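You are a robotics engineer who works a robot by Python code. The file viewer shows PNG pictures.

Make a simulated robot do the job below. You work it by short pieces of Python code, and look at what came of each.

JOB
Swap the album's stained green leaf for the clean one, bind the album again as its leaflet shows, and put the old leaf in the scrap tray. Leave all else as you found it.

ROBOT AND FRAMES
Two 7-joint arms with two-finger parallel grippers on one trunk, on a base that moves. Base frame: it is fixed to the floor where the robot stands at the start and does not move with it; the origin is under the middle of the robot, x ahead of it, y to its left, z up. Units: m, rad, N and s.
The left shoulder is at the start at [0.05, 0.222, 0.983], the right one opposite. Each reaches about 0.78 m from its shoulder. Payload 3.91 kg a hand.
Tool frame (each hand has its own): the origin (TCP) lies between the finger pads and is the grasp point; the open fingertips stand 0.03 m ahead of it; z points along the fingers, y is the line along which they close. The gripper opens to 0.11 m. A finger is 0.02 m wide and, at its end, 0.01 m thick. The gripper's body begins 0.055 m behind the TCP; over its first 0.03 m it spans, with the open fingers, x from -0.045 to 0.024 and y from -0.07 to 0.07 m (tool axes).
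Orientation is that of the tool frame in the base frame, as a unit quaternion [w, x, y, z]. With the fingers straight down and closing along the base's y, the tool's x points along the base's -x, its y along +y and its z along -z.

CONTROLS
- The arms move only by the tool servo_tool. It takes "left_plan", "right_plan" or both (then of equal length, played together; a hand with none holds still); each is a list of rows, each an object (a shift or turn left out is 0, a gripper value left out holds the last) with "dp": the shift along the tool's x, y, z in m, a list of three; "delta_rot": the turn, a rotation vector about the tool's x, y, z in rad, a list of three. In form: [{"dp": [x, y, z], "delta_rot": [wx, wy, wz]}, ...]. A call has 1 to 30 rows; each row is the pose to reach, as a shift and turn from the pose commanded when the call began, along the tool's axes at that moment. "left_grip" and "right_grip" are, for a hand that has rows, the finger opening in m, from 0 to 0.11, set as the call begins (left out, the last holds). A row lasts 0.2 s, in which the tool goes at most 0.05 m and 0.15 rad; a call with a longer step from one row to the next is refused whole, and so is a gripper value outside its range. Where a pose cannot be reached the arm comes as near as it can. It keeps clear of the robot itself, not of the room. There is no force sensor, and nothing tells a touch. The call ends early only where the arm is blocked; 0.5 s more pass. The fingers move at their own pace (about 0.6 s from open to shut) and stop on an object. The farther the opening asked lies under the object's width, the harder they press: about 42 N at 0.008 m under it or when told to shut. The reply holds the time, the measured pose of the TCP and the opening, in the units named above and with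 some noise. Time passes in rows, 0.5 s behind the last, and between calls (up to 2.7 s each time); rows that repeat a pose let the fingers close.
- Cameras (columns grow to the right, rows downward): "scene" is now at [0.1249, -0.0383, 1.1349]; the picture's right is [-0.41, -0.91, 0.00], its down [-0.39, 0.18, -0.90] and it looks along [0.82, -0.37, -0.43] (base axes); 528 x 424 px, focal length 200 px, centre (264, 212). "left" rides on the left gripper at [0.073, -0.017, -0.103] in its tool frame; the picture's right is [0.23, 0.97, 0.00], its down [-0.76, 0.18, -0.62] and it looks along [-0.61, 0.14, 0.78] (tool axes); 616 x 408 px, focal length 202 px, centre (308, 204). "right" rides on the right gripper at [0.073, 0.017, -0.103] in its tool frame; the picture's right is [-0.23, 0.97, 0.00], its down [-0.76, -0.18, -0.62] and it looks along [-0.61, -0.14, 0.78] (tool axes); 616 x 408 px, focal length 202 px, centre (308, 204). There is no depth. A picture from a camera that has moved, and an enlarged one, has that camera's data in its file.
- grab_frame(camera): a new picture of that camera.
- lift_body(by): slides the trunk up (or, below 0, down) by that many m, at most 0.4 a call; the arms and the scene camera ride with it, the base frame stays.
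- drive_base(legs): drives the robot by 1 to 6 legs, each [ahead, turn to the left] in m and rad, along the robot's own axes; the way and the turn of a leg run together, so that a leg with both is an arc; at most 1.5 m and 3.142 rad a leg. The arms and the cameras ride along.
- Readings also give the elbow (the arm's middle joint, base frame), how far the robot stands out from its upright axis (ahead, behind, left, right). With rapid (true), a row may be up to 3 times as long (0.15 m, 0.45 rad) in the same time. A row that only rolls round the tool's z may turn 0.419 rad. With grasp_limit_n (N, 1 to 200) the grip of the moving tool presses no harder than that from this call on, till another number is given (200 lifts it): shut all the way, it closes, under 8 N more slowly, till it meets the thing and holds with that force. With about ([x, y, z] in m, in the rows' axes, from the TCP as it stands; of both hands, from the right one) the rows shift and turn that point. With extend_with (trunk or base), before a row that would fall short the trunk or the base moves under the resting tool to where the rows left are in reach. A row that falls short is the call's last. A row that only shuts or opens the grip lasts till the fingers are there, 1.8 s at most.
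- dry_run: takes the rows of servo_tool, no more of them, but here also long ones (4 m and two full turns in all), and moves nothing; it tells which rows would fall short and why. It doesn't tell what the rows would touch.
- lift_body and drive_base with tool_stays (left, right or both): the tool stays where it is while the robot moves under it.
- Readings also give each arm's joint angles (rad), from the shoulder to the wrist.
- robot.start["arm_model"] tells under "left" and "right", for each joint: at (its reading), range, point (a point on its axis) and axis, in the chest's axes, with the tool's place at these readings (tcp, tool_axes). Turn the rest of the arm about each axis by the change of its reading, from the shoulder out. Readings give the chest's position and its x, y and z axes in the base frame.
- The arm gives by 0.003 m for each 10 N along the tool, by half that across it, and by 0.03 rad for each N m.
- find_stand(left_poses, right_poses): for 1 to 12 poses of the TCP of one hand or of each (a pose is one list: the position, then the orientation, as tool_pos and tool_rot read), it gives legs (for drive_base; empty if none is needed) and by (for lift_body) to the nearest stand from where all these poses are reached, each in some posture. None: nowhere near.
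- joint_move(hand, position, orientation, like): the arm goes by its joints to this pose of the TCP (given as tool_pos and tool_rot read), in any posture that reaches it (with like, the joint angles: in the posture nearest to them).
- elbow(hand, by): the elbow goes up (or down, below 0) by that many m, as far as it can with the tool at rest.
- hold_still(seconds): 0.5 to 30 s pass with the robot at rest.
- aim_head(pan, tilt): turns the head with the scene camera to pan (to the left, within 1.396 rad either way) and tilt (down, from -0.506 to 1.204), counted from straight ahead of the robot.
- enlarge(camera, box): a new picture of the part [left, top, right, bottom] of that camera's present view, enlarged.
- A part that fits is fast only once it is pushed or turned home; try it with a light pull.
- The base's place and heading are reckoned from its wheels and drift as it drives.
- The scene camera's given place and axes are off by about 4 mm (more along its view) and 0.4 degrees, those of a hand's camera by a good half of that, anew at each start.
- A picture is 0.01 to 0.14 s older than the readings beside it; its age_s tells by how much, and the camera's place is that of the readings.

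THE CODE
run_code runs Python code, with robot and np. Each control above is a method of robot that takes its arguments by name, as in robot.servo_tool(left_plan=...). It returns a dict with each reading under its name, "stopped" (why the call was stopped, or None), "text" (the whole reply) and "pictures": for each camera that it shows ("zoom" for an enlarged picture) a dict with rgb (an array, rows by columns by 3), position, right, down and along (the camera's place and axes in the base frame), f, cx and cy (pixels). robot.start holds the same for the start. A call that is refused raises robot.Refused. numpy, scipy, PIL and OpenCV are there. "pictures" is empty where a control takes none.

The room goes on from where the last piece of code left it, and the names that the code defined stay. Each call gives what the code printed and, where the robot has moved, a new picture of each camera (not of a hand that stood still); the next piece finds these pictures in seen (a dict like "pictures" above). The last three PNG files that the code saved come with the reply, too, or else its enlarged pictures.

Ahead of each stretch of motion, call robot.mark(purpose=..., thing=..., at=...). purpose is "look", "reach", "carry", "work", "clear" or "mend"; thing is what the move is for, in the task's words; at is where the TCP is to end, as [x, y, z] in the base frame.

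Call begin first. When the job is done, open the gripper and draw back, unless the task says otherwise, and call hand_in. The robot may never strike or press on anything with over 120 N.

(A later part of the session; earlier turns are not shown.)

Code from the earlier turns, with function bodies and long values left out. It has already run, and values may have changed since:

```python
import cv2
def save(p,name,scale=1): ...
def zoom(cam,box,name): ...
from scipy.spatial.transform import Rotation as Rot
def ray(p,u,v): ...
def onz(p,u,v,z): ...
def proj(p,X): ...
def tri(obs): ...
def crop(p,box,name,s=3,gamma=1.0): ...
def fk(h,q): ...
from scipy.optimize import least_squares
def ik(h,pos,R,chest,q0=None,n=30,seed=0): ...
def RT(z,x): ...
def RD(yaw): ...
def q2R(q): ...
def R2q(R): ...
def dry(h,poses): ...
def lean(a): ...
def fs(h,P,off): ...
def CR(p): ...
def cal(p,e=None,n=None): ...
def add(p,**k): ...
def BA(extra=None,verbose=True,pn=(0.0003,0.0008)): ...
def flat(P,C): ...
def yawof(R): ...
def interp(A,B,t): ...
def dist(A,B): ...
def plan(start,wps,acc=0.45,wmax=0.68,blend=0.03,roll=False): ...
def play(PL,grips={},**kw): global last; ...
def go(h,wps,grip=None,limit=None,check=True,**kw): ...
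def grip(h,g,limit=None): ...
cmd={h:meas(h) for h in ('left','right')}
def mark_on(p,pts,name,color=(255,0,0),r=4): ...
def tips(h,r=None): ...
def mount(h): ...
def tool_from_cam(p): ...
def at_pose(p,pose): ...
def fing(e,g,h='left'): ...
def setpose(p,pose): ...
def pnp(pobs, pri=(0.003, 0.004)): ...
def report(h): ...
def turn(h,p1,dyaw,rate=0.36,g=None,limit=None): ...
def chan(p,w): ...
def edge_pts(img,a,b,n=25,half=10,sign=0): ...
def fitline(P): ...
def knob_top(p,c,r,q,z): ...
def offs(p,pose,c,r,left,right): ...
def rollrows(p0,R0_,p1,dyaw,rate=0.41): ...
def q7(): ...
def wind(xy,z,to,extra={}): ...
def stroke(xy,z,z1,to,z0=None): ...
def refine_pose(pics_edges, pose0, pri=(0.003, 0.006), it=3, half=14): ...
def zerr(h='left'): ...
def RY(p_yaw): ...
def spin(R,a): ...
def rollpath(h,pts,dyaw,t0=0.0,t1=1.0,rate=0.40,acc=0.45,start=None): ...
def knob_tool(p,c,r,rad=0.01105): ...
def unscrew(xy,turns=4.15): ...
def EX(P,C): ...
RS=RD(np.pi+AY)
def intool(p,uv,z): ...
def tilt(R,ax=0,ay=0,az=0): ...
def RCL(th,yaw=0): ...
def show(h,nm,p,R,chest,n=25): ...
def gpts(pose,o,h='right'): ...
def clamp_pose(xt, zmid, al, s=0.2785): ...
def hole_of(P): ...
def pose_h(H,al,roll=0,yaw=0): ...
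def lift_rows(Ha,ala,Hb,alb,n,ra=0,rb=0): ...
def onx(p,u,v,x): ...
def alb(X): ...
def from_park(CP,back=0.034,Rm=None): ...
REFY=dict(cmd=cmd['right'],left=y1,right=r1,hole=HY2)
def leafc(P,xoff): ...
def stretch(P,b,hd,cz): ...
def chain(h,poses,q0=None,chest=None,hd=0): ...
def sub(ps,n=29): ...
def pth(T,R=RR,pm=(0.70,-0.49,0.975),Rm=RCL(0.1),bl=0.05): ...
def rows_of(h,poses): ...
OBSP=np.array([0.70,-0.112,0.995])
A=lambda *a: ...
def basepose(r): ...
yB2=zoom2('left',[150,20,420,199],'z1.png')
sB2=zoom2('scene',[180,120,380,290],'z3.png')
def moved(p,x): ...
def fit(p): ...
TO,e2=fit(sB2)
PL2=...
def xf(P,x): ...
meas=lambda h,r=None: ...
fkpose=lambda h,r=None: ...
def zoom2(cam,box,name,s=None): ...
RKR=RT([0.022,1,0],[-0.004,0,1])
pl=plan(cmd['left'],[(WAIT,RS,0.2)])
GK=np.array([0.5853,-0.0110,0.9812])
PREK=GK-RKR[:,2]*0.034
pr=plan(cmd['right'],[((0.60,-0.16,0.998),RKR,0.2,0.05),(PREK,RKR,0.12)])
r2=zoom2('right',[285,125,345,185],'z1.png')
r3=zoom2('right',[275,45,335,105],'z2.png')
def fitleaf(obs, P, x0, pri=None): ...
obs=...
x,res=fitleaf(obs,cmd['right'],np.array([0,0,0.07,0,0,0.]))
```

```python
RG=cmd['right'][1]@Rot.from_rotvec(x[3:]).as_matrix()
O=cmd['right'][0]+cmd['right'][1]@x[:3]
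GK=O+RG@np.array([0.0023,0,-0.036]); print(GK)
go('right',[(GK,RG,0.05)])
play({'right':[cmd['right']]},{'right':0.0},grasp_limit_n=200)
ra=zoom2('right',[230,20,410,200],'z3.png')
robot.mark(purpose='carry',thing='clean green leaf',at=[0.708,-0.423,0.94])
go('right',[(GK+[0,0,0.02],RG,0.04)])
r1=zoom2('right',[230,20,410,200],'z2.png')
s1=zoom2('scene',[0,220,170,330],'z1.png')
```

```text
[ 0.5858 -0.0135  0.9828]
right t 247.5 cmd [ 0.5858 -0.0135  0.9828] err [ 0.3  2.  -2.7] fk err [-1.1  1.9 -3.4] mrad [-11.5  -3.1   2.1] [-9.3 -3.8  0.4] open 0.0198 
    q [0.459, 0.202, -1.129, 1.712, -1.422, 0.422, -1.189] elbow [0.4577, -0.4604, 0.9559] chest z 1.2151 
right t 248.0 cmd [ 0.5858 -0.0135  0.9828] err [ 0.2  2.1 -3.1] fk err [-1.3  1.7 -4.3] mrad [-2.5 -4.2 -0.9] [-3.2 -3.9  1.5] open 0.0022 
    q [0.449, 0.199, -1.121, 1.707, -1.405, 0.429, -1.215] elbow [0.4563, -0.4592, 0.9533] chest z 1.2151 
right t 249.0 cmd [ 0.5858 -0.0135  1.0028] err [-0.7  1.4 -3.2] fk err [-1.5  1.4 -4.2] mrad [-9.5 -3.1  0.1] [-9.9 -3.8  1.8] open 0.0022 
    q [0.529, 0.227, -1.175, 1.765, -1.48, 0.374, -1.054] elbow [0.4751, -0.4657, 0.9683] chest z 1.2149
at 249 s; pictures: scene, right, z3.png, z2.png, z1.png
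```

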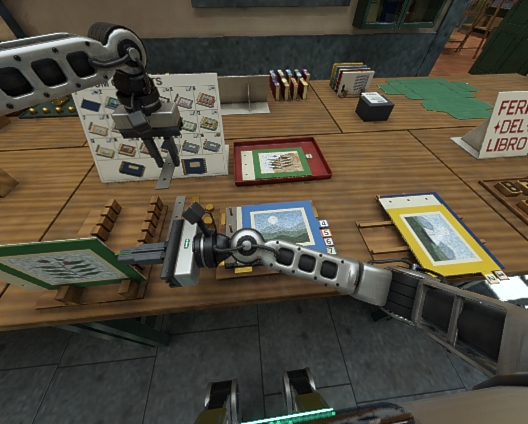

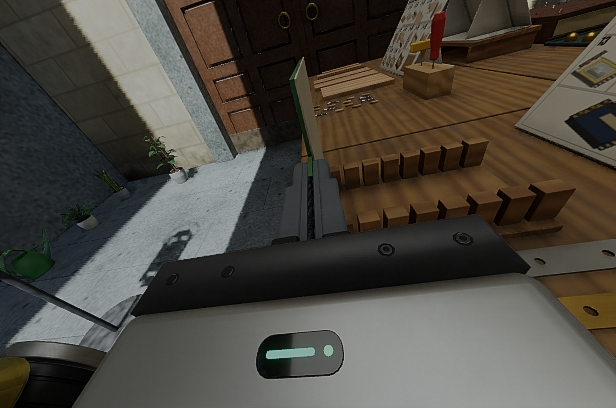

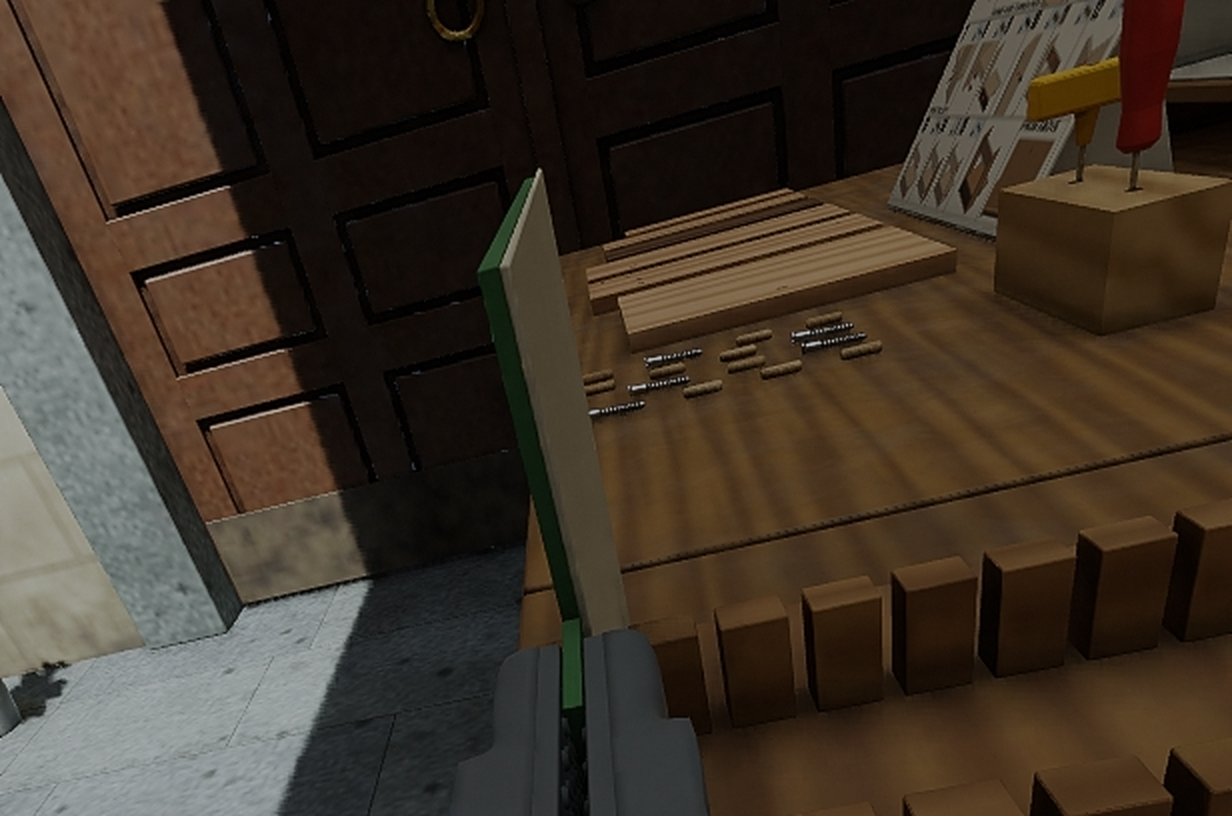

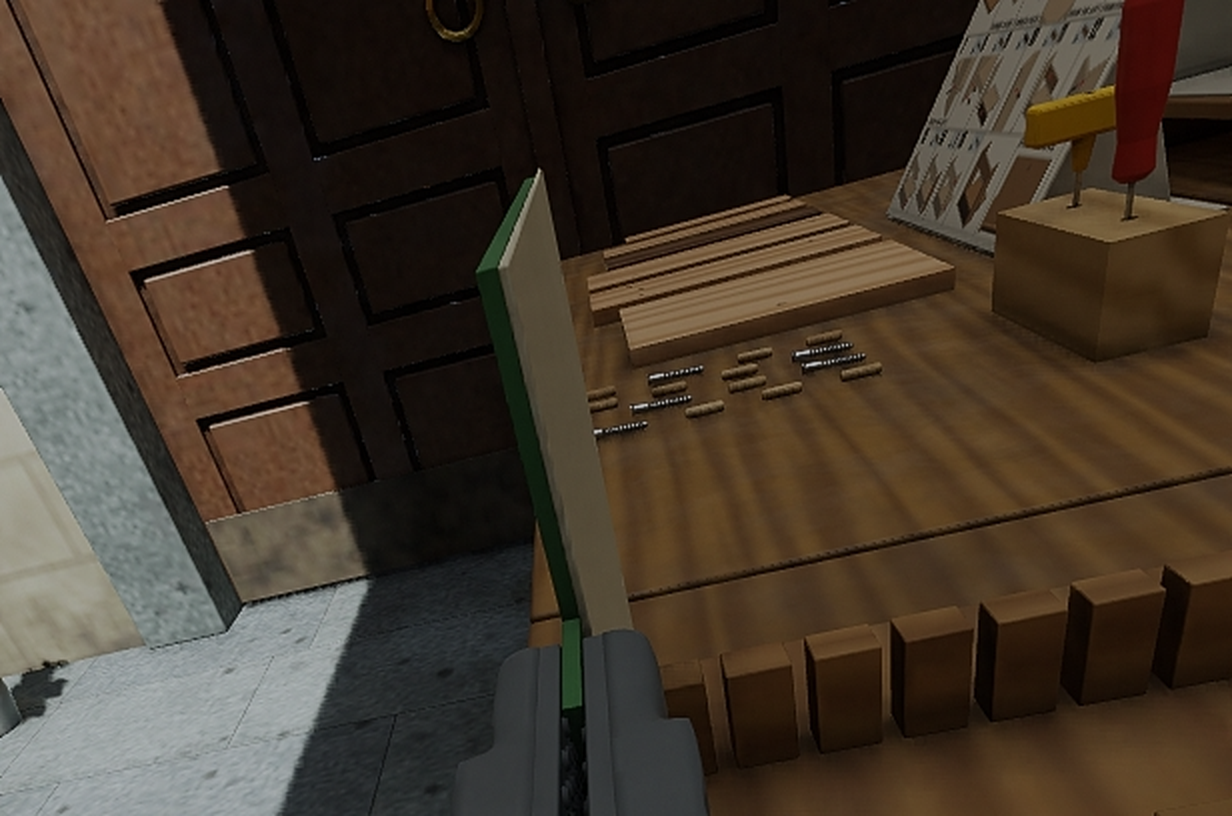

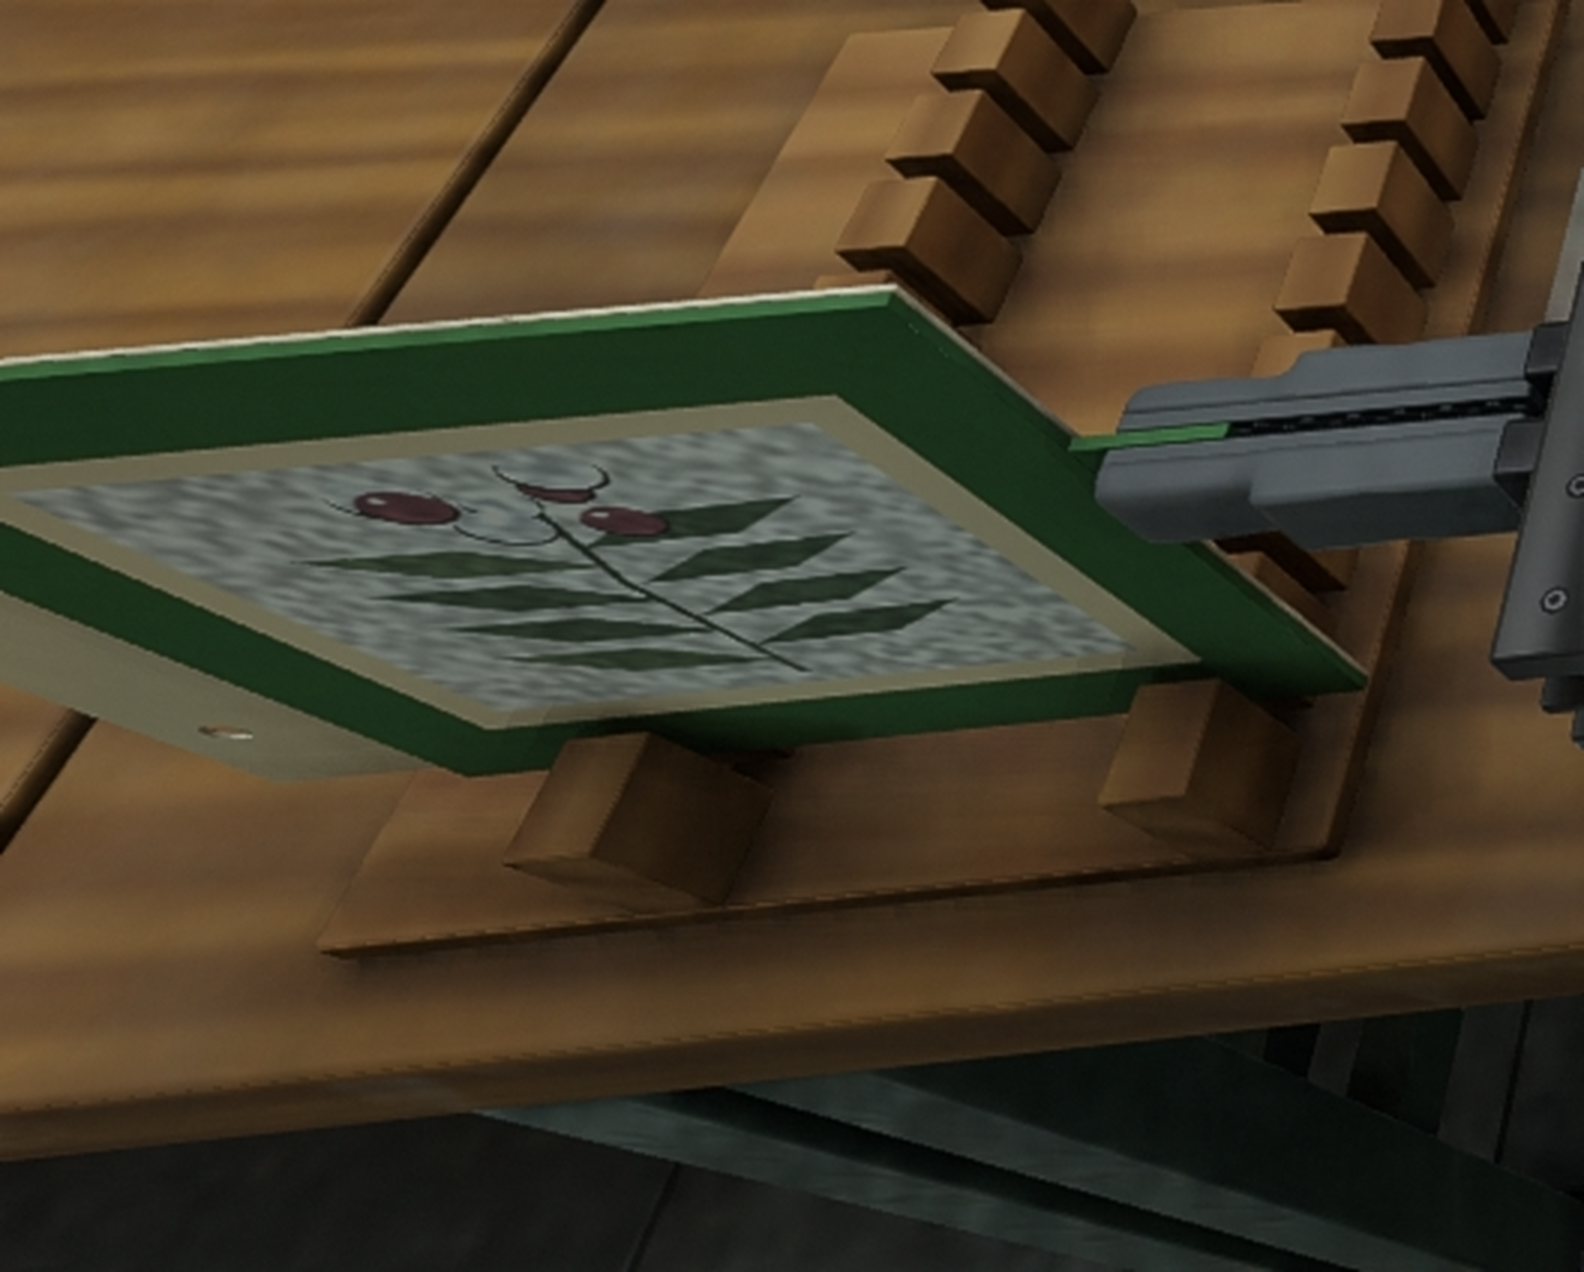

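```python
LEAF=np.array([[a,0,c] for a in np.linspace(-0.111,0.0595,6) for c in np.linspace(0.036,0.279,8)])
def leafpts(P): return P[0]+LEAF@P[1].T
HG=np.array([0.688+0.0235+0.0023+0.0003,-0.1612,0.9395])
PH=pose_h(HG,0.055,0.002); print(PH[0])
Rh=interp((np.zeros(3),RG),(np.zeros(3),RCL(0.02)),0.85)[1]
pr=plan(cmd['right'],[(GK+[0,0,0.062],RG,0.08,0.012),((0.63,-0.26,1.02),Rh,0.2,0.08),(PH[0]+[0,-0.003,0.022],PH[1],0.2,0.015),(PH[0],PH[1],0.05)],acc=0.35)
pl=[cmd['left']]*(len(pr)-7)+plan(cmd['left'],[(OBSP,RS,0.15)])
print(len(pr),len(pl),dry('right',pr))
for i in range(max(len(pl),len(pr))):
    L_=pl[min(i,len(pl)-1)]; P=pr[min(i,len(pr)-1)]
    a=np.r_[gpts(L_,0.028,'left'),L_[0]+np.array([[t,s,-0.03] for t in np.linspace(-.085,.085,7) for s in(-.014,.014)])]; lp=leafpts(P); g=gpts(P,0.003); b=np.r_[g,lp]
    print(i,np.round(P[0],3),'hands',round(np.linalg.norm(a[:,None]-b[None],axis=2).min(),3),'leaf zmin',lp[:,2].min().round(3),'xmin',lp[:,0].min().round(3),'grip low',np.round(g[g[:,2].argmin()],3))
```

```text
[ 0.7089 -0.4267  0.9541]
21 21 every row is in reach
0 [ 0.586 -0.014  1.01 ] hands 0.081 leaf zmin 0.899 xmin 0.586 grip low [ 0.632 -0.204  0.958]
1 [ 0.586 -0.014  1.025] hands 0.082 leaf zmin 0.914 xmin 0.586 grip low [ 0.632 -0.204  0.974]
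2 [ 0.586 -0.016  1.042] hands 0.08 leaf zmin 0.931 xmin 0.586 grip low [ 0.631 -0.206  0.991]
3 [ 0.589 -0.033  1.043] hands 0.088 leaf zmin 0.933 xmin 0.578 grip low [ 0.629 -0.223  0.987]
4 [ 0.593 -0.055  1.041] hands 0.098 leaf zmin 0.933 xmin 0.569 grip low [ 0.626 -0.245  0.98 ]
5 [ 0.597 -0.077  1.038] hands 0.105 leaf zmin 0.934 xmin 0.56 grip low [ 0.623 -0.268  0.974]
6 [ 0.601 -0.1    1.036] hands 0.097 leaf zmin 0.937 xmin 0.552 grip low [ 0.619 -0.29   0.969]
7 [ 0.605 -0.122  1.034] hands 0.092 leaf zmin 0.94 xmin 0.545 grip low [ 0.614 -0.313  0.965]
8 [ 0.609 -0.145  1.032] hands 0.09 leaf zmin 0.946 xmin 0.538 grip low [ 0.61  -0.335  0.962]
9 [ 0.613 -0.167  1.029] hands 0.085 leaf zmin 0.952 xmin 0.532 grip low [ 0.605 -0.358  0.96 ]
10 [ 0.617 -0.19   1.027] hands 0.072 leaf zmin 0.96 xmin 0.528 grip low [ 0.637 -0.246  0.957]
11 [ 0.621 -0.212  1.025] hands 0.061 leaf zmin 0.969 xmin 0.525 grip low [ 0.632 -0.268  0.953]
12 [ 0.627 -0.238  1.022] hands 0.049 leaf zmin 0.977 xmin 0.525 grip low [ 0.629 -0.294  0.949]
13 [ 0.638 -0.272  1.015] hands 0.032 leaf zmin 0.981 xmin 0.532 grip low [ 0.631 -0.328  0.943]
14 [ 0.653 -0.308  1.007] hands 0.013 leaf zmin 0.98 xmin 0.544 grip low [ 0.64  -0.365  0.936]
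15 [ 0.668 -0.343  0.999] hands 0.013 leaf zmin 0.975 xmin 0.559 grip low [ 0.652 -0.4    0.928]
16 [ 0.685 -0.377  0.99 ] hands 0.021 leaf zmin 0.97 xmin 0.575 grip low [ 0.664 -0.435  0.921]
17 [ 0.699 -0.41   0.981] hands 0.034 leaf zmin 0.964 xmin 0.589 grip low [ 0.676 -0.468  0.914]
18 [ 0.708 -0.428  0.972] hands 0.037 leaf zmin 0.957 xmin 0.598 grip low [ 0.731 -0.487  0.905]
19 [ 0.709 -0.428  0.96 ] hands 0.03 leaf zmin 0.945 xmin 0.599 grip low [ 0.732 -0.487  0.893]
20 [ 0.709 -0.427  0.954] hands 0.029 leaf zmin 0.939 xmin 0.599 grip low [ 0.732 -0.486  0.887]
at 249 s; pictures: scene
```

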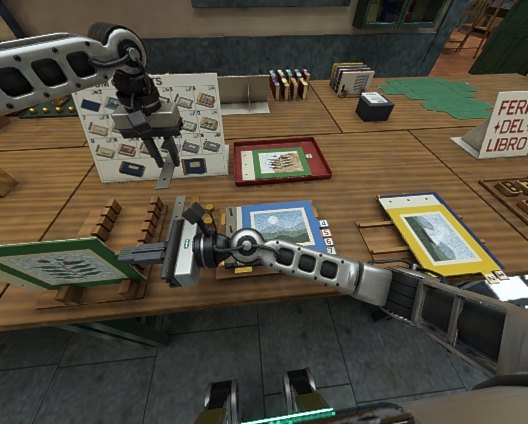

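```python
Rh=interp((np.zeros(3),RG),(np.zeros(3),RCL(0.02)),0.95)[1]
pr=plan(cmd['right'],[(GK+[0,0,0.062],RG,0.08,0.012),((0.615,-0.34,1.005),Rh,0.2,0.06),(PH[0]+[0,-0.003,0.02],PH[1],0.2,0.015),(PH[0],PH[1],0.05)],acc=0.35)
pl=[cmd['left']]*(len(pr)-5)+plan(cmd['left'],[(OBSP,RS,0.15)])
t=dry('right',pr); print(len(pr),len(pl),t)
ds=[]
for i in range(max(len(pl),len(pr))):
    L_=pl[min(i,len(pl)-1)]; P=pr[min(i,len(pr)-1)]
    a=np.r_[gpts(L_,0.028,'left'),L_[0]+np.array([[t_,s,-0.03] for t_ in np.linspace(-.085,.085,7) for s in(-.014,.014)])]; lp=leafpts(P); g=gpts(P,0.003); b=np.r_[g,lp]
    ds.append((round(np.linalg.norm(a[:,None]-b[None],axis=2).min(),3),lp[:,2].min().round(3),g[:,2].min().round(3)))
print(np.array(ds).T)
if 'every' in t and min(d[0] for d in ds)>0.024:
    play({'right':pr,'left':pl})
    y1=zoom2('left',[150,20,420,199],'z1.png')
    r1=zoom2('right',[220,40,460,220],'z2.png')
    s1=zoom2('scene',[200,170,400,290],'z3.png')
```

```text
21 23 every row is in reach
[[0.081 0.082 0.081 0.09  0.104 0.109 0.105 0.101 0.1   0.091 0.08  0.071
  0.063 0.055 0.048 0.054 0.073 0.078 0.075 0.063 0.048 0.035 0.029]
 [0.899 0.914 0.931 0.932 0.931 0.931 0.933 0.935 0.94  0.945 0.951 0.959
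  0.967 0.976 0.983 0.982 0.974 0.965 0.957 0.945 0.939 0.939 0.939]
 [0.958 0.974 0.99  0.987 0.979 0.972 0.966 0.961 0.957 0.954 0.95  0.944
  0.94  0.937 0.934 0.927 0.92  0.912 0.905 0.893 0.887 0.887 0.887]]
right t 254.1 cmd [ 0.7089 -0.4267  0.9541] err [-1.   1.4 -0.6] fk err [-1.3  1.3 -1.4] mrad [-4.4 -2.4 -0.3] [-4.6 -6.2 -0.3] open 0.0022 
    q [0.518, 0.883, -0.738, 1.234, -0.548, 1.388, -0.264] elbow [0.4313, -0.6384, 1.0533] chest z 1.2155 
left t 254.1 cmd [ 0.7   -0.112  0.995] err [-1.7 -0.9  0.1] fk err [-2.3 -2.  -1.5] mrad [0.  2.  2.6] [-0.9  0.6  0.9] open 0.027 
    q [1.557, 0.504, -1.658, 1.751, -1.599, 1.48, -1.911] elbow [0.5865, 0.1503, 1.2085] chest z 1.2155
at 254 s; pictures: scene, right, left, z1.png, z2.png, z3.png
```

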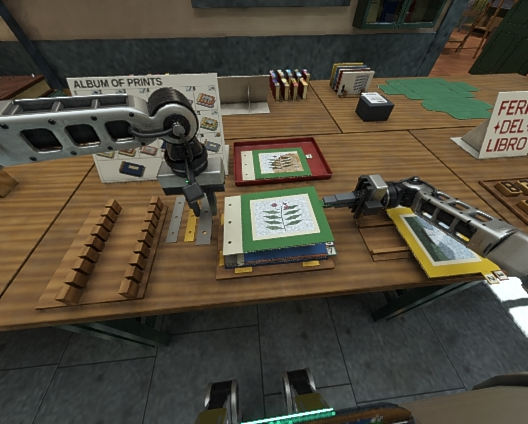

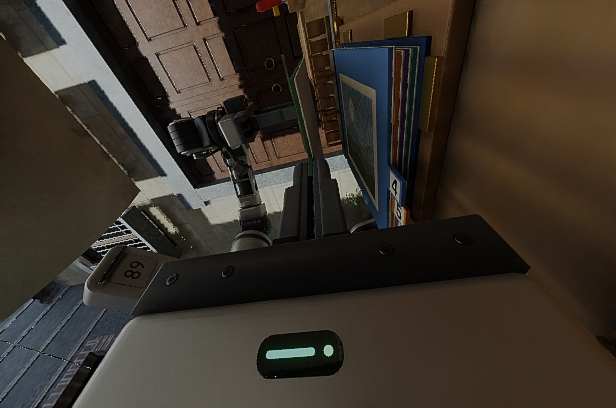

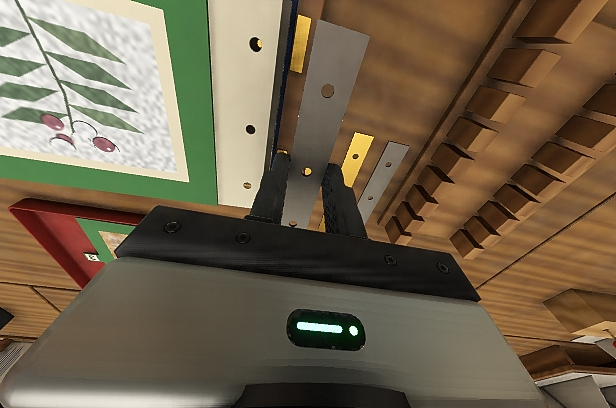

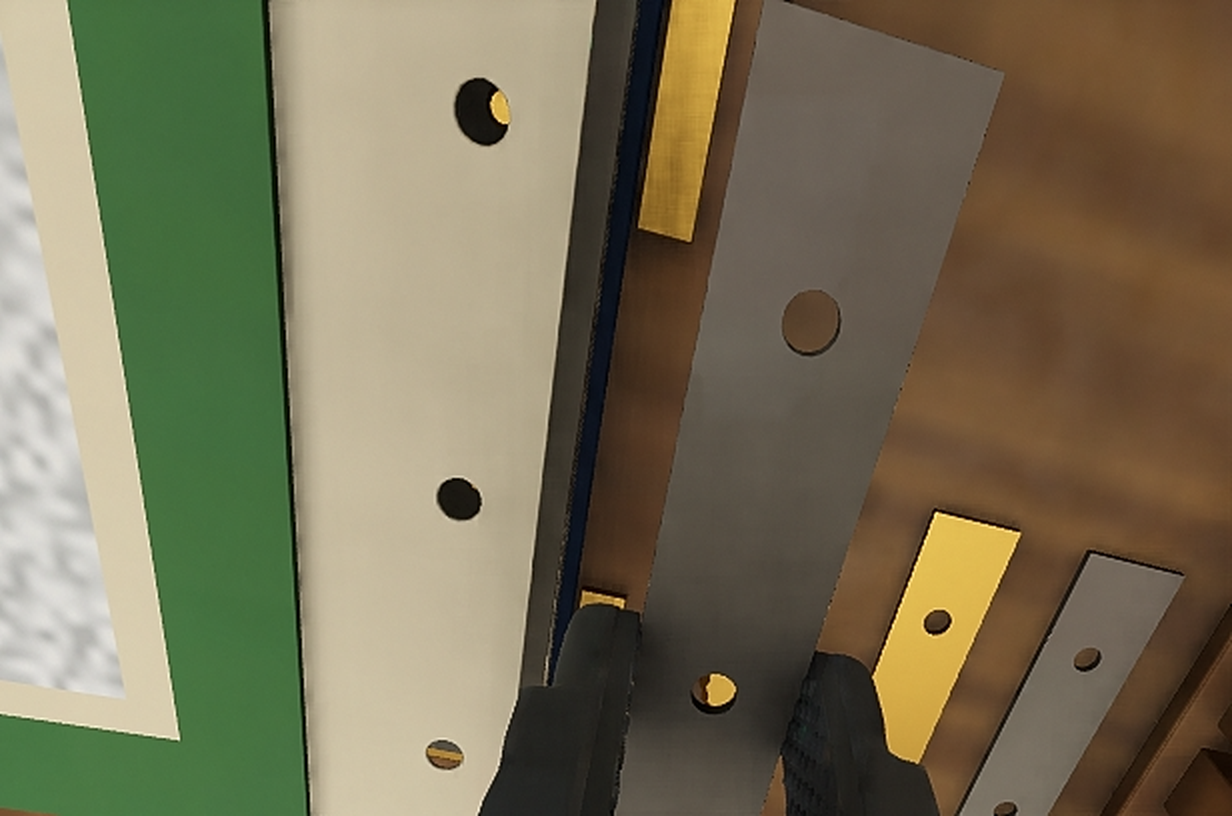

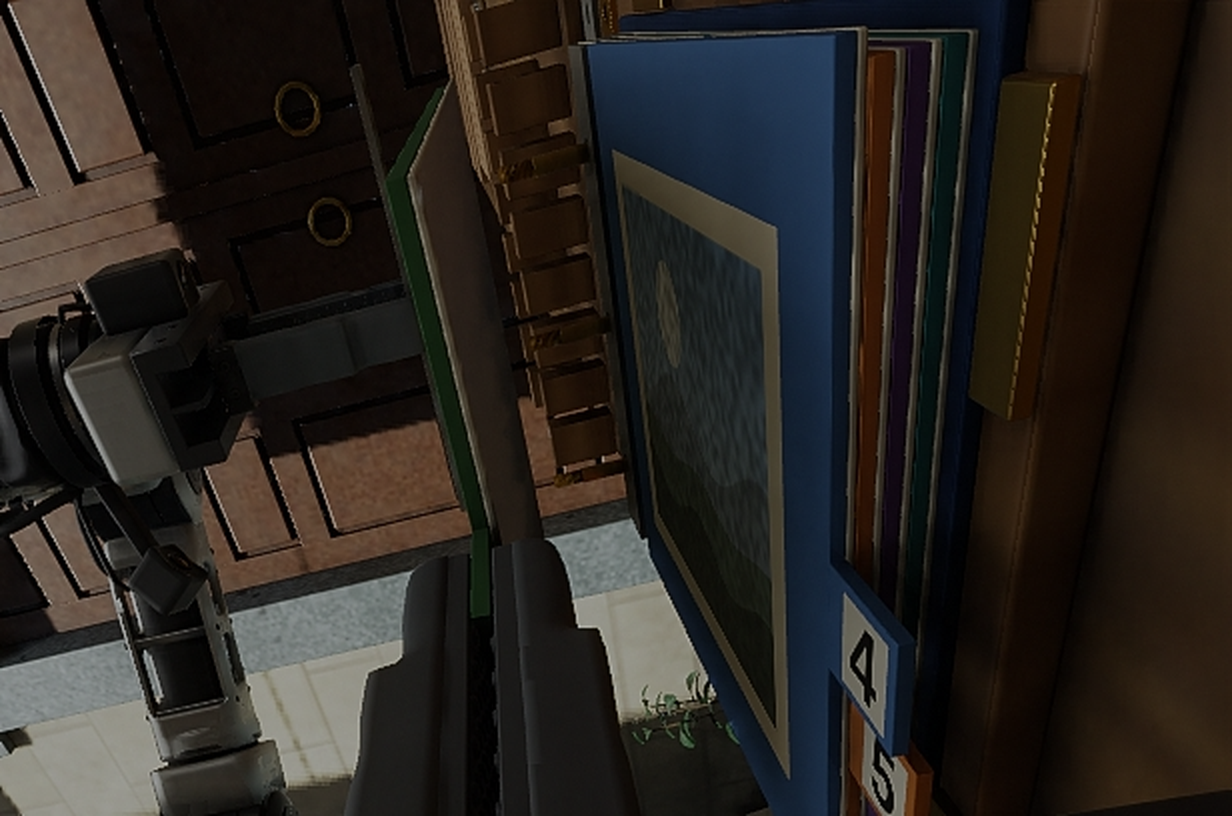

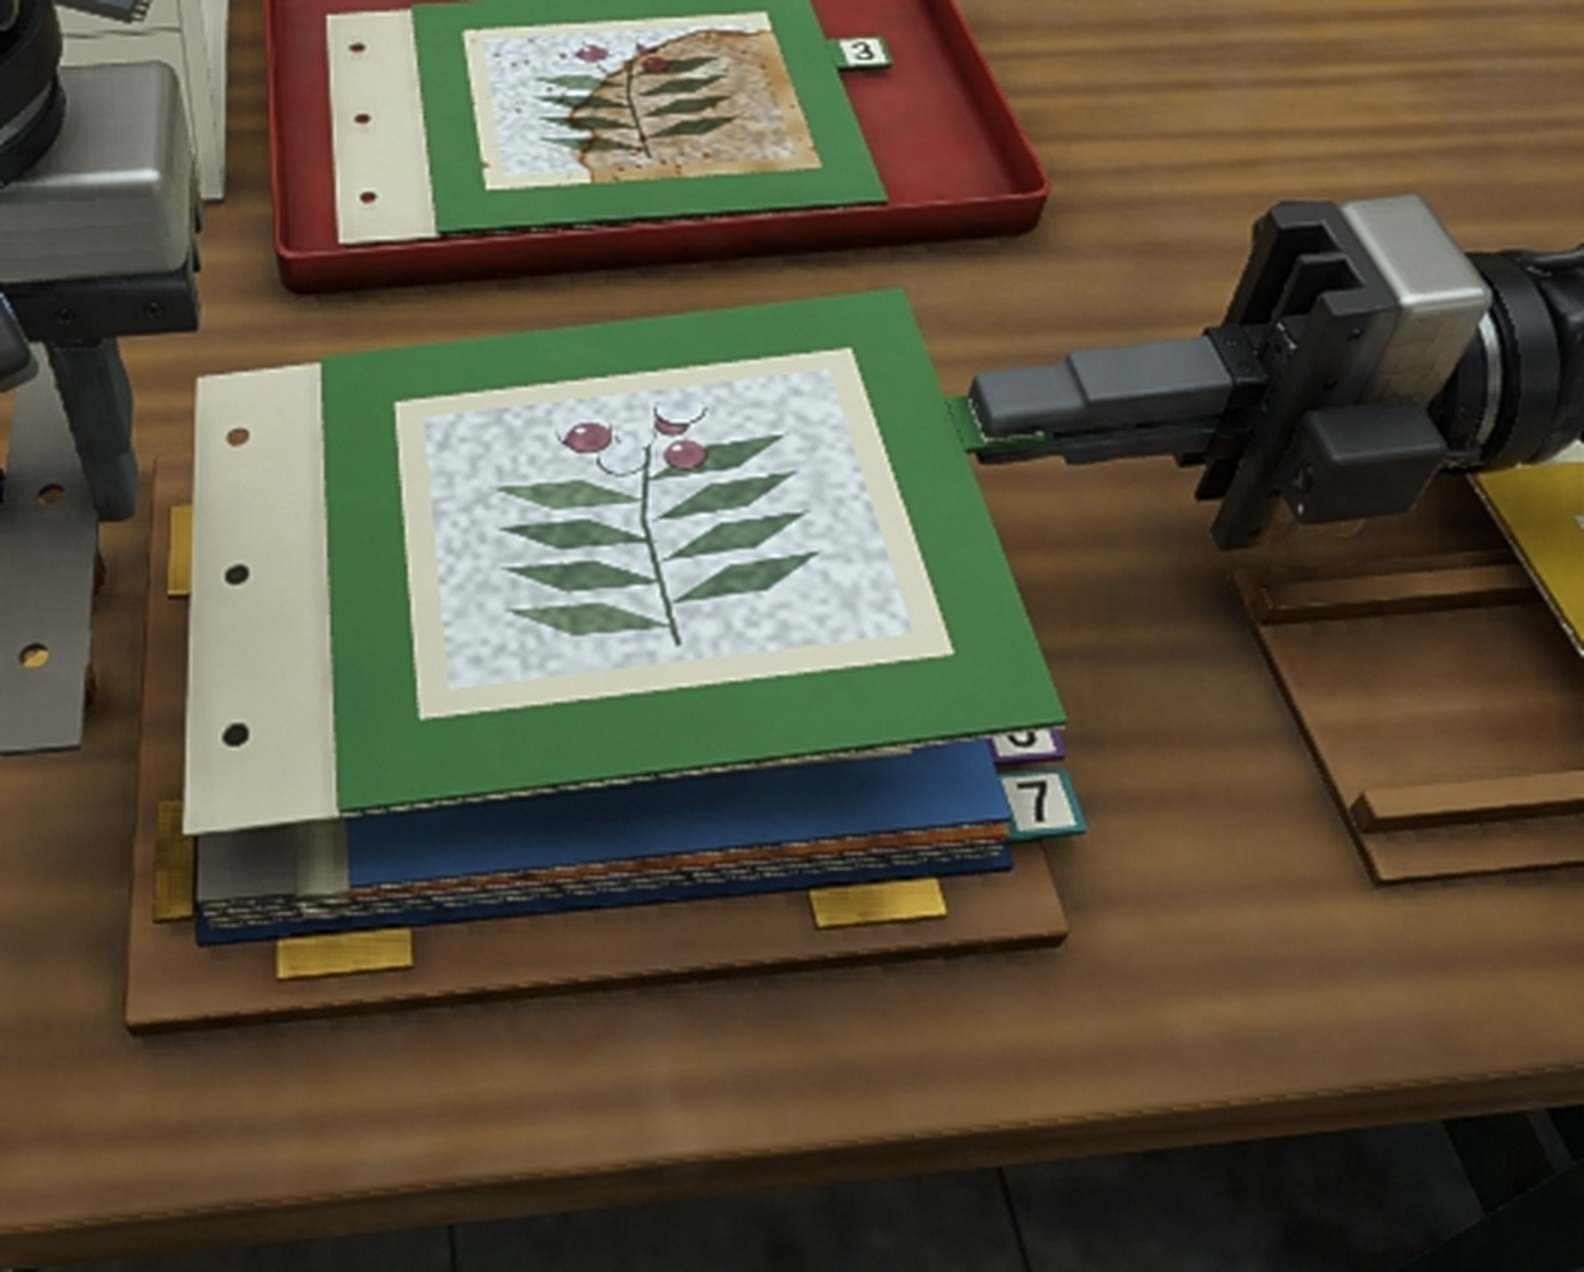

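```python
def gray(p):
    g=cv2.cvtColor(p['rgb'],cv2.COLOR_RGB2GRAY).astype(np.float32); return ((g-cv2.GaussianBlur(g,(0,0),20))*1.2+128).clip(0,255).astype(np.uint8)
# fixed marks as seen in yB2 (where the posts showed too)
MK=[((685,249),0.8745),((634,235),0.8745),((623,599),0.874),((930,515),0.863),((1016,536),0.863),((933,626),0.863),((1085,555),0.863),((1179,578),0.863),((1083,663),0.863)]
qB2=cal(at_pose(yB2,PL2)); MKX=[onz(qB2,*uv,z) for uv,z in MK]
POSTS=np.array([onz(qB2,*uv,0.9242) for uv in [(497,116),(472,483),(456.5,731)]]); print(np.round(POSTS,4),np.linalg.norm(np.diff(POSTS,axis=0),axis=1))
def leftpose(p,use=None):
    a=np.array([uv for uv,z in MK],np.float32)
    b,st,er=cv2.calcOpticalFlowPyrLK(gray(yB2),gray(p),a,None,winSize=(25,25),maxLevel=2)
    idx=[i for i in (use or range(len(MK))) if st[i]]
    q=dict(p); q['sig']=0.4
    P,x,r=pnp([(q,MKX[i],b[i]) for i in idx],pri=(0.002,0.004))
    return P,np.round(b-a,1).tolist(),r
def holes(p,P,uvs,zg,pri=None):
    q=cal(at_pose(p,P)); d0=POSTS[2]-POSTS[0]; sp=np.linalg.norm(d0)/2; y0=np.arctan2(d0[1],d0[0]); c=POSTS.mean(0)
    def pts(x): 
        d=np.array([np.cos(y0+x[3]),np.sin(y0+x[3]),x[4]]); return [c+x[:3]+k*sp*d for k in(-1,0,1)]
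    def f(x): return np.r_[np.concatenate([proj(q,X)-uv for X,uv in zip(pts(x),uvs)])/0.5,x[4]/0.01,(x[2]-zg)/(pri or 0.01)]
    s=least_squares(f,np.array([0,0,zg,0,0.]),x_scale=0.001); return np.round(s.x*1000,2),np.round(s.fun[:6]*0.5,1)
PL,d,r=leftpose(y1); print(d,r)
print([np.round(proj(cal(at_pose(y1,PL)),X),1) for X in POSTS])
print('dx dy dz(mm) yaw pitch(mrad)',holes(y1,PL,[(483,111.5),(459,498.5),(444.5,754.5)],0.011))
print('yellow ref',holes(REFY['left'],leftpose(REFY['left'],[0,1,3,4,5,6,7,8])[0],[(474,114),(454,496),(440,748.5)],0.009))
```

```text
[[ 0.6321 -0.1593  0.9242]
 [ 0.6881 -0.1606  0.9242]
 [ 0.7444 -0.1617  0.9242]] [0.056  0.0563]
[[5.099999904632568, -6.5], [4.900000095367432, -6.5], [2.5, -3.4000000953674316], [4.599999904632568, -4.699999809265137], [4.400000095367432, -4.699999809265137], [4.099999904632568, -4.0], [4.800000190734863, -4.400000095367432], [4.699999809265137, -4.300000190734863], [4.300000190734863, -3.9000000953674316]] 0.7303395007288535
[array([503.7, 105.4]), array([477. , 477.1]), array([460.4, 727.8])]
dx dy dz(mm) yaw pitch(mrad) (array([ 0.98, -1.26,  9.45, -0.43,  6.37]), array([-0.2, -0.1,  0.5,  0.2, -0.3, -0.1]))
yellow ref (array([ 1.32, -0.84,  8.05, -0.75, -1.12]), array([ 0.1,  0. , -0.3, -0. ,  0.2,  0. ]))
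at 254 s; pictures: none, as the robot has not moved
```

```python
HG1=HG+[-0.001,0.0012,-0.0062]
play({'right':lift_rows(HG,0.055,HG1,0.07,3,0.002,0.006)})
y1=zoom2('left',[150,20,420,199],'z1.png')
def findholes(p,guess,rad=(38,27,22),thr=None):
    g=cv2.cvtColor(p['rgb'],cv2.COLOR_RGB2HSV).astype(np.float32); im=p['rgb'].astype(np.float32); out=[]
    for (u,v),r in zip(guess,rad):
        ang=np.linspace(0,2*np.pi,72,endpoint=False)
        for it in range(3):
            rr=np.arange(r*1.25,r*0.3,-0.25); E=[]
            for a in ang:
                xs=(u+rr*np.cos(a)).astype(np.float32); ys=(v+rr*np.sin(a)).astype(np.float32)
                c=cv2.remap(im,xs[None],ys[None],cv2.INTER_LINEAR,borderMode=cv2.BORDER_REPLICATE)[0]
                d=np.linalg.norm(c-np.median(c[:8],axis=0),axis=1); k=np.argmax(d>(thr or 55))
                if k>0: E.append((xs[k],ys[k]))
            E=np.array(E,np.float32)
            for j in range(3):
                (cu,cv),(w,h),th=cv2.fitEllipse(E); t=np.radians(th); D=(E-[cu,cv])@np.array([[np.cos(t),-np.sin(t)],[np.sin(t),np.cos(t)]])
                e=np.abs(np.hypot(D[:,0]/w*2,D[:,1]/h*2)-1); E=E[e<max(0.04,np.percentile(e,85))]
            u,v=cu,cv
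        out.append((round(u+0.5,1),round(v+0.5,1),round(w),round(h)))
    return out
try:
    hs=findholes(y1,[(499,108),(472,482),(456,736)]); print(hs)
    print(holes(y1,leftpose(y1)[0],[h[:2] for h in hs],0.003))
except Exception as e: print(e)
```

```text
right t 255.2 cmd [ 0.708  -0.4253  0.9519] err [0.5 2.5 0.9] fk err [-1.3  1.4 -2. ] mrad [-4.9 -2.3 -1.9] [-5.9 -1.2 -0.5] open 0.0022 
    q [0.518, 0.887, -0.745, 1.244, -0.559, 1.375, -0.253] elbow [0.4313, -0.6384, 1.0533] chest z 1.2155 
[(499.2, 110.4, 54, 69), (473.9, 490.2, 41, 47), (457.2, 742.1, 29, 37)]
(array([ 0.48,  0.37,  5.07,  0.26, -0.57]), array([-0.,  0.,  0., -0., -0.,  0.]))
at 255 s; pictures: scene, z1.png
```

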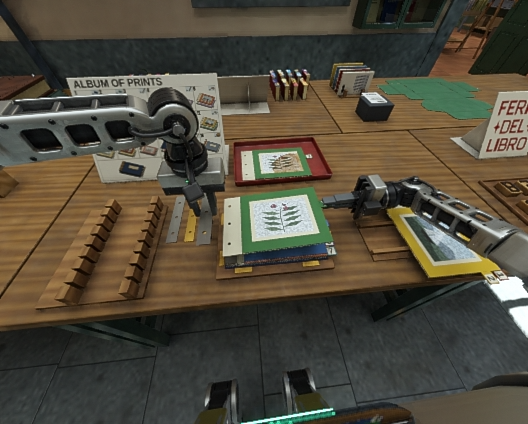

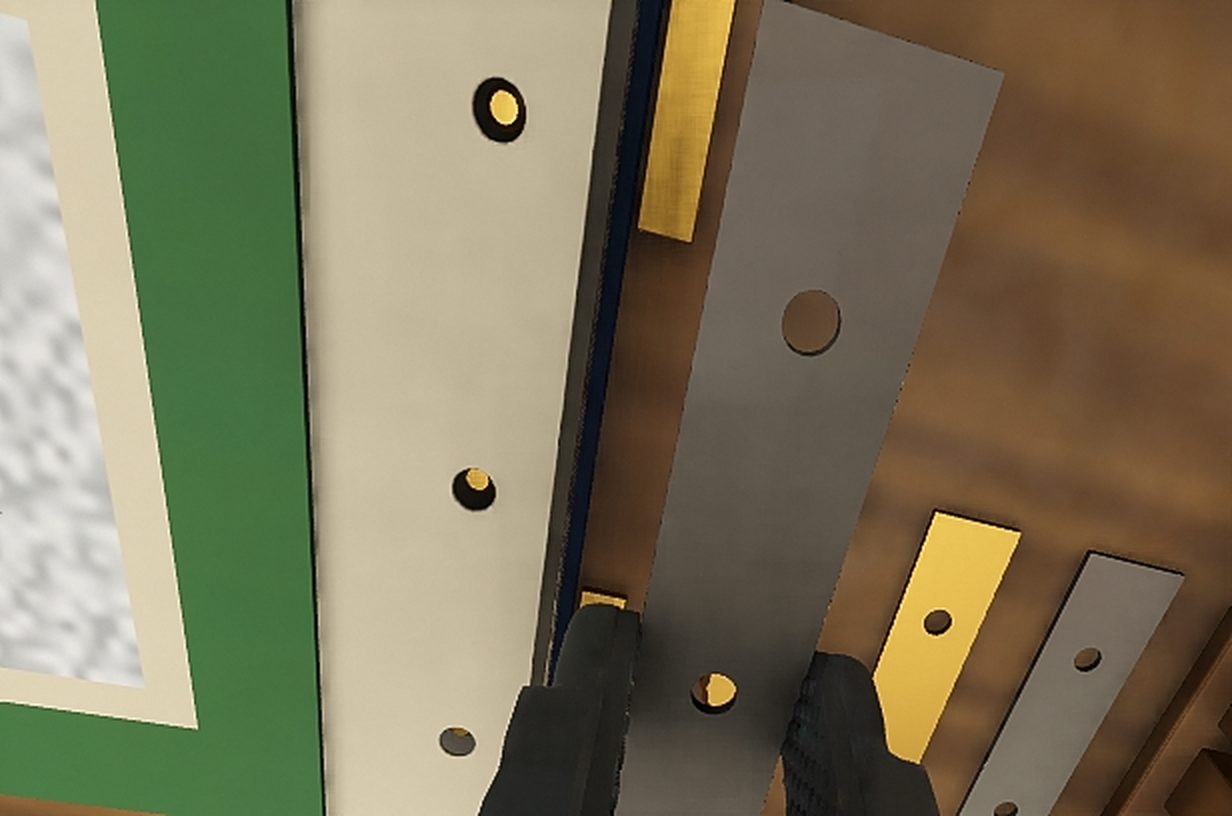

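```python
HG2=HG1+[-0.0003,-0.0002,-0.011]
play({'right':lift_rows(HG1,0.07,HG2,0.098,5,0.006,0.006)})
y1=zoom2('left',[150,20,420,199],'z1.png')
```

```text
right t 256.4 cmd [ 0.7077 -0.4249  0.9484] err [-1.6  0.2 -0.4] fk err [-1.5  0.4 -1.9] mrad [-3.9 -5.4 -1.8] [-3.2 -3.3 -1.6] open 0.0022 
    q [0.52, 0.894, -0.752, 1.251, -0.576, 1.363, -0.251] elbow [0.432, -0.6406, 1.0533] chest z 1.2155
at 256 s; pictures: scene, right, z1.png
```

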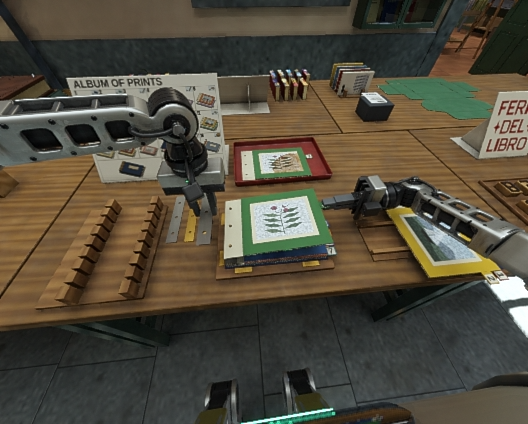

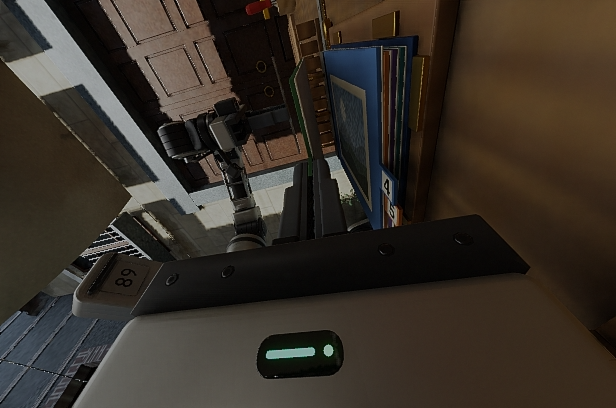

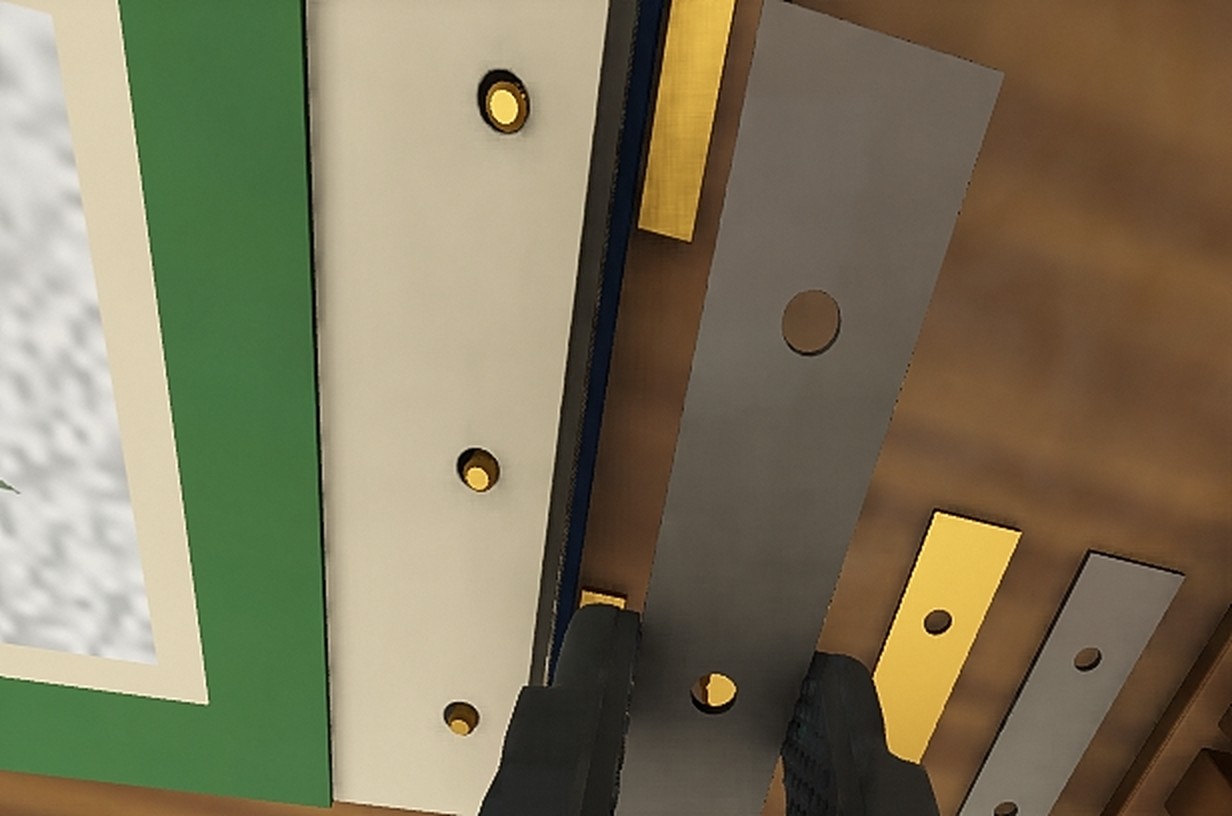

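```python
r1=zoom2('right',[350,130,450,230],'z2.png')
q=cal(moved(sB2,TO))
for nm,uv,z in [('4 far root',(1072,753),0.8932),('4 far end',(1143,748),0.8932),('4 near end',(1161,799),0.8932),('5 far end',(1165,815),0.8888),('5 near end',(1183,869),0.8888),('blue far corner',(1018,603),0.8932),('blue near corner',(1147,998),0.8932)]: print(nm,np.round(onz(q,*uv,z),4))
```

```text
4 far root [ 0.6984 -0.3887  0.8932]
4 far end [ 0.6975 -0.4147  0.8932]
4 near end [ 0.6751 -0.4138  0.8932]
5 far end [ 0.6712 -0.4151  0.8888]
5 near end [ 0.6489 -0.4139  0.8888]
blue far corner [ 0.7718 -0.3889  0.8932]
blue near corner [ 0.6012 -0.3844  0.8932]
at 256 s; pictures: z2.png
```

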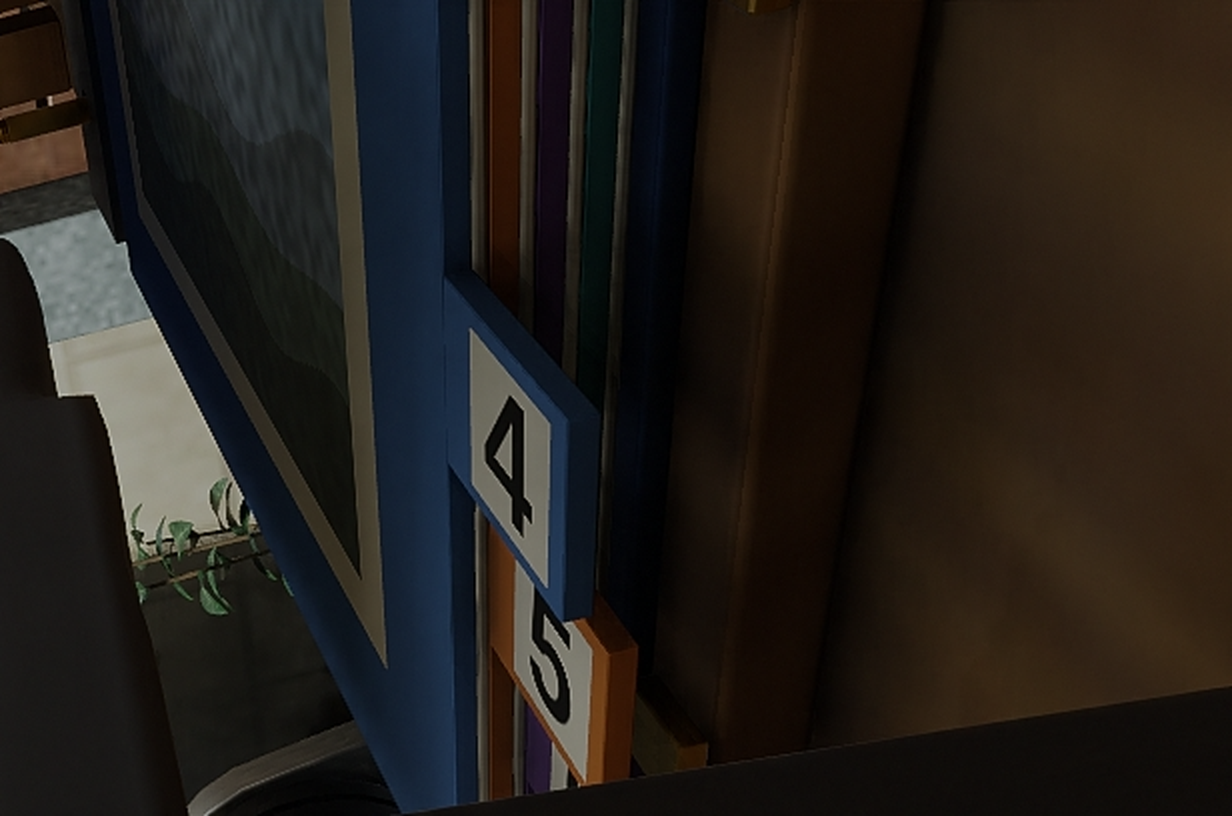

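```python
q=cal(r1)
for z in (0.8942,0.8952):
    print(z,[np.round(onz(q,*uv,z)[:2],4).tolist() for uv in [(443,275),(569,419),(562,622),(449,463)]],np.round(onz(q,611,653,z-0.0044)[:2],4))
HG3=np.array([HG2[0]+0.0003,HG2[1]+0.0008,0.9015])
t=np.linspace(0,1,7)[1:]; t=0.5*t+0.5*(3*t**2-2*t**3)
rows=[pose_h(HG2+(HG3-HG2)*k,0.098+(0.162-0.098)*k,0.006,0.009*k) for k in t]
print(rows[-1][0])
play({'right':rows})
y1=zoom2('left',[150,20,420,199],'z1.png')
r1=zoom2('right',[250,40,490,240],'z2.png')
```

```text
0.8942 [[0.6985, -0.389], [0.6986, -0.4168], [0.6765, -0.4162], [0.6767, -0.389]] [ 0.6717 -0.4166]
0.8952 [[0.7001, -0.3918], [0.7003, -0.4191], [0.6786, -0.4185], [0.6788, -0.3918]] [ 0.6737 -0.4187]
[ 0.7105 -0.4219  0.9444]
right t 257.8 cmd [ 0.7105 -0.4219  0.9444] err [-0.9  1.9 -0.2] fk err [-1.2  1.3 -2.3] mrad [-0.8 -1.  -1.3] [ 0.6  0.4 -1.2] open 0.0022 
    q [0.55, 0.895, -0.777, 1.26, -0.628, 1.342, -0.22] elbow [0.4361, -0.6427, 1.0567] chest z 1.2155
at 258 s; pictures: scene, right, z1.png, z2.png
```

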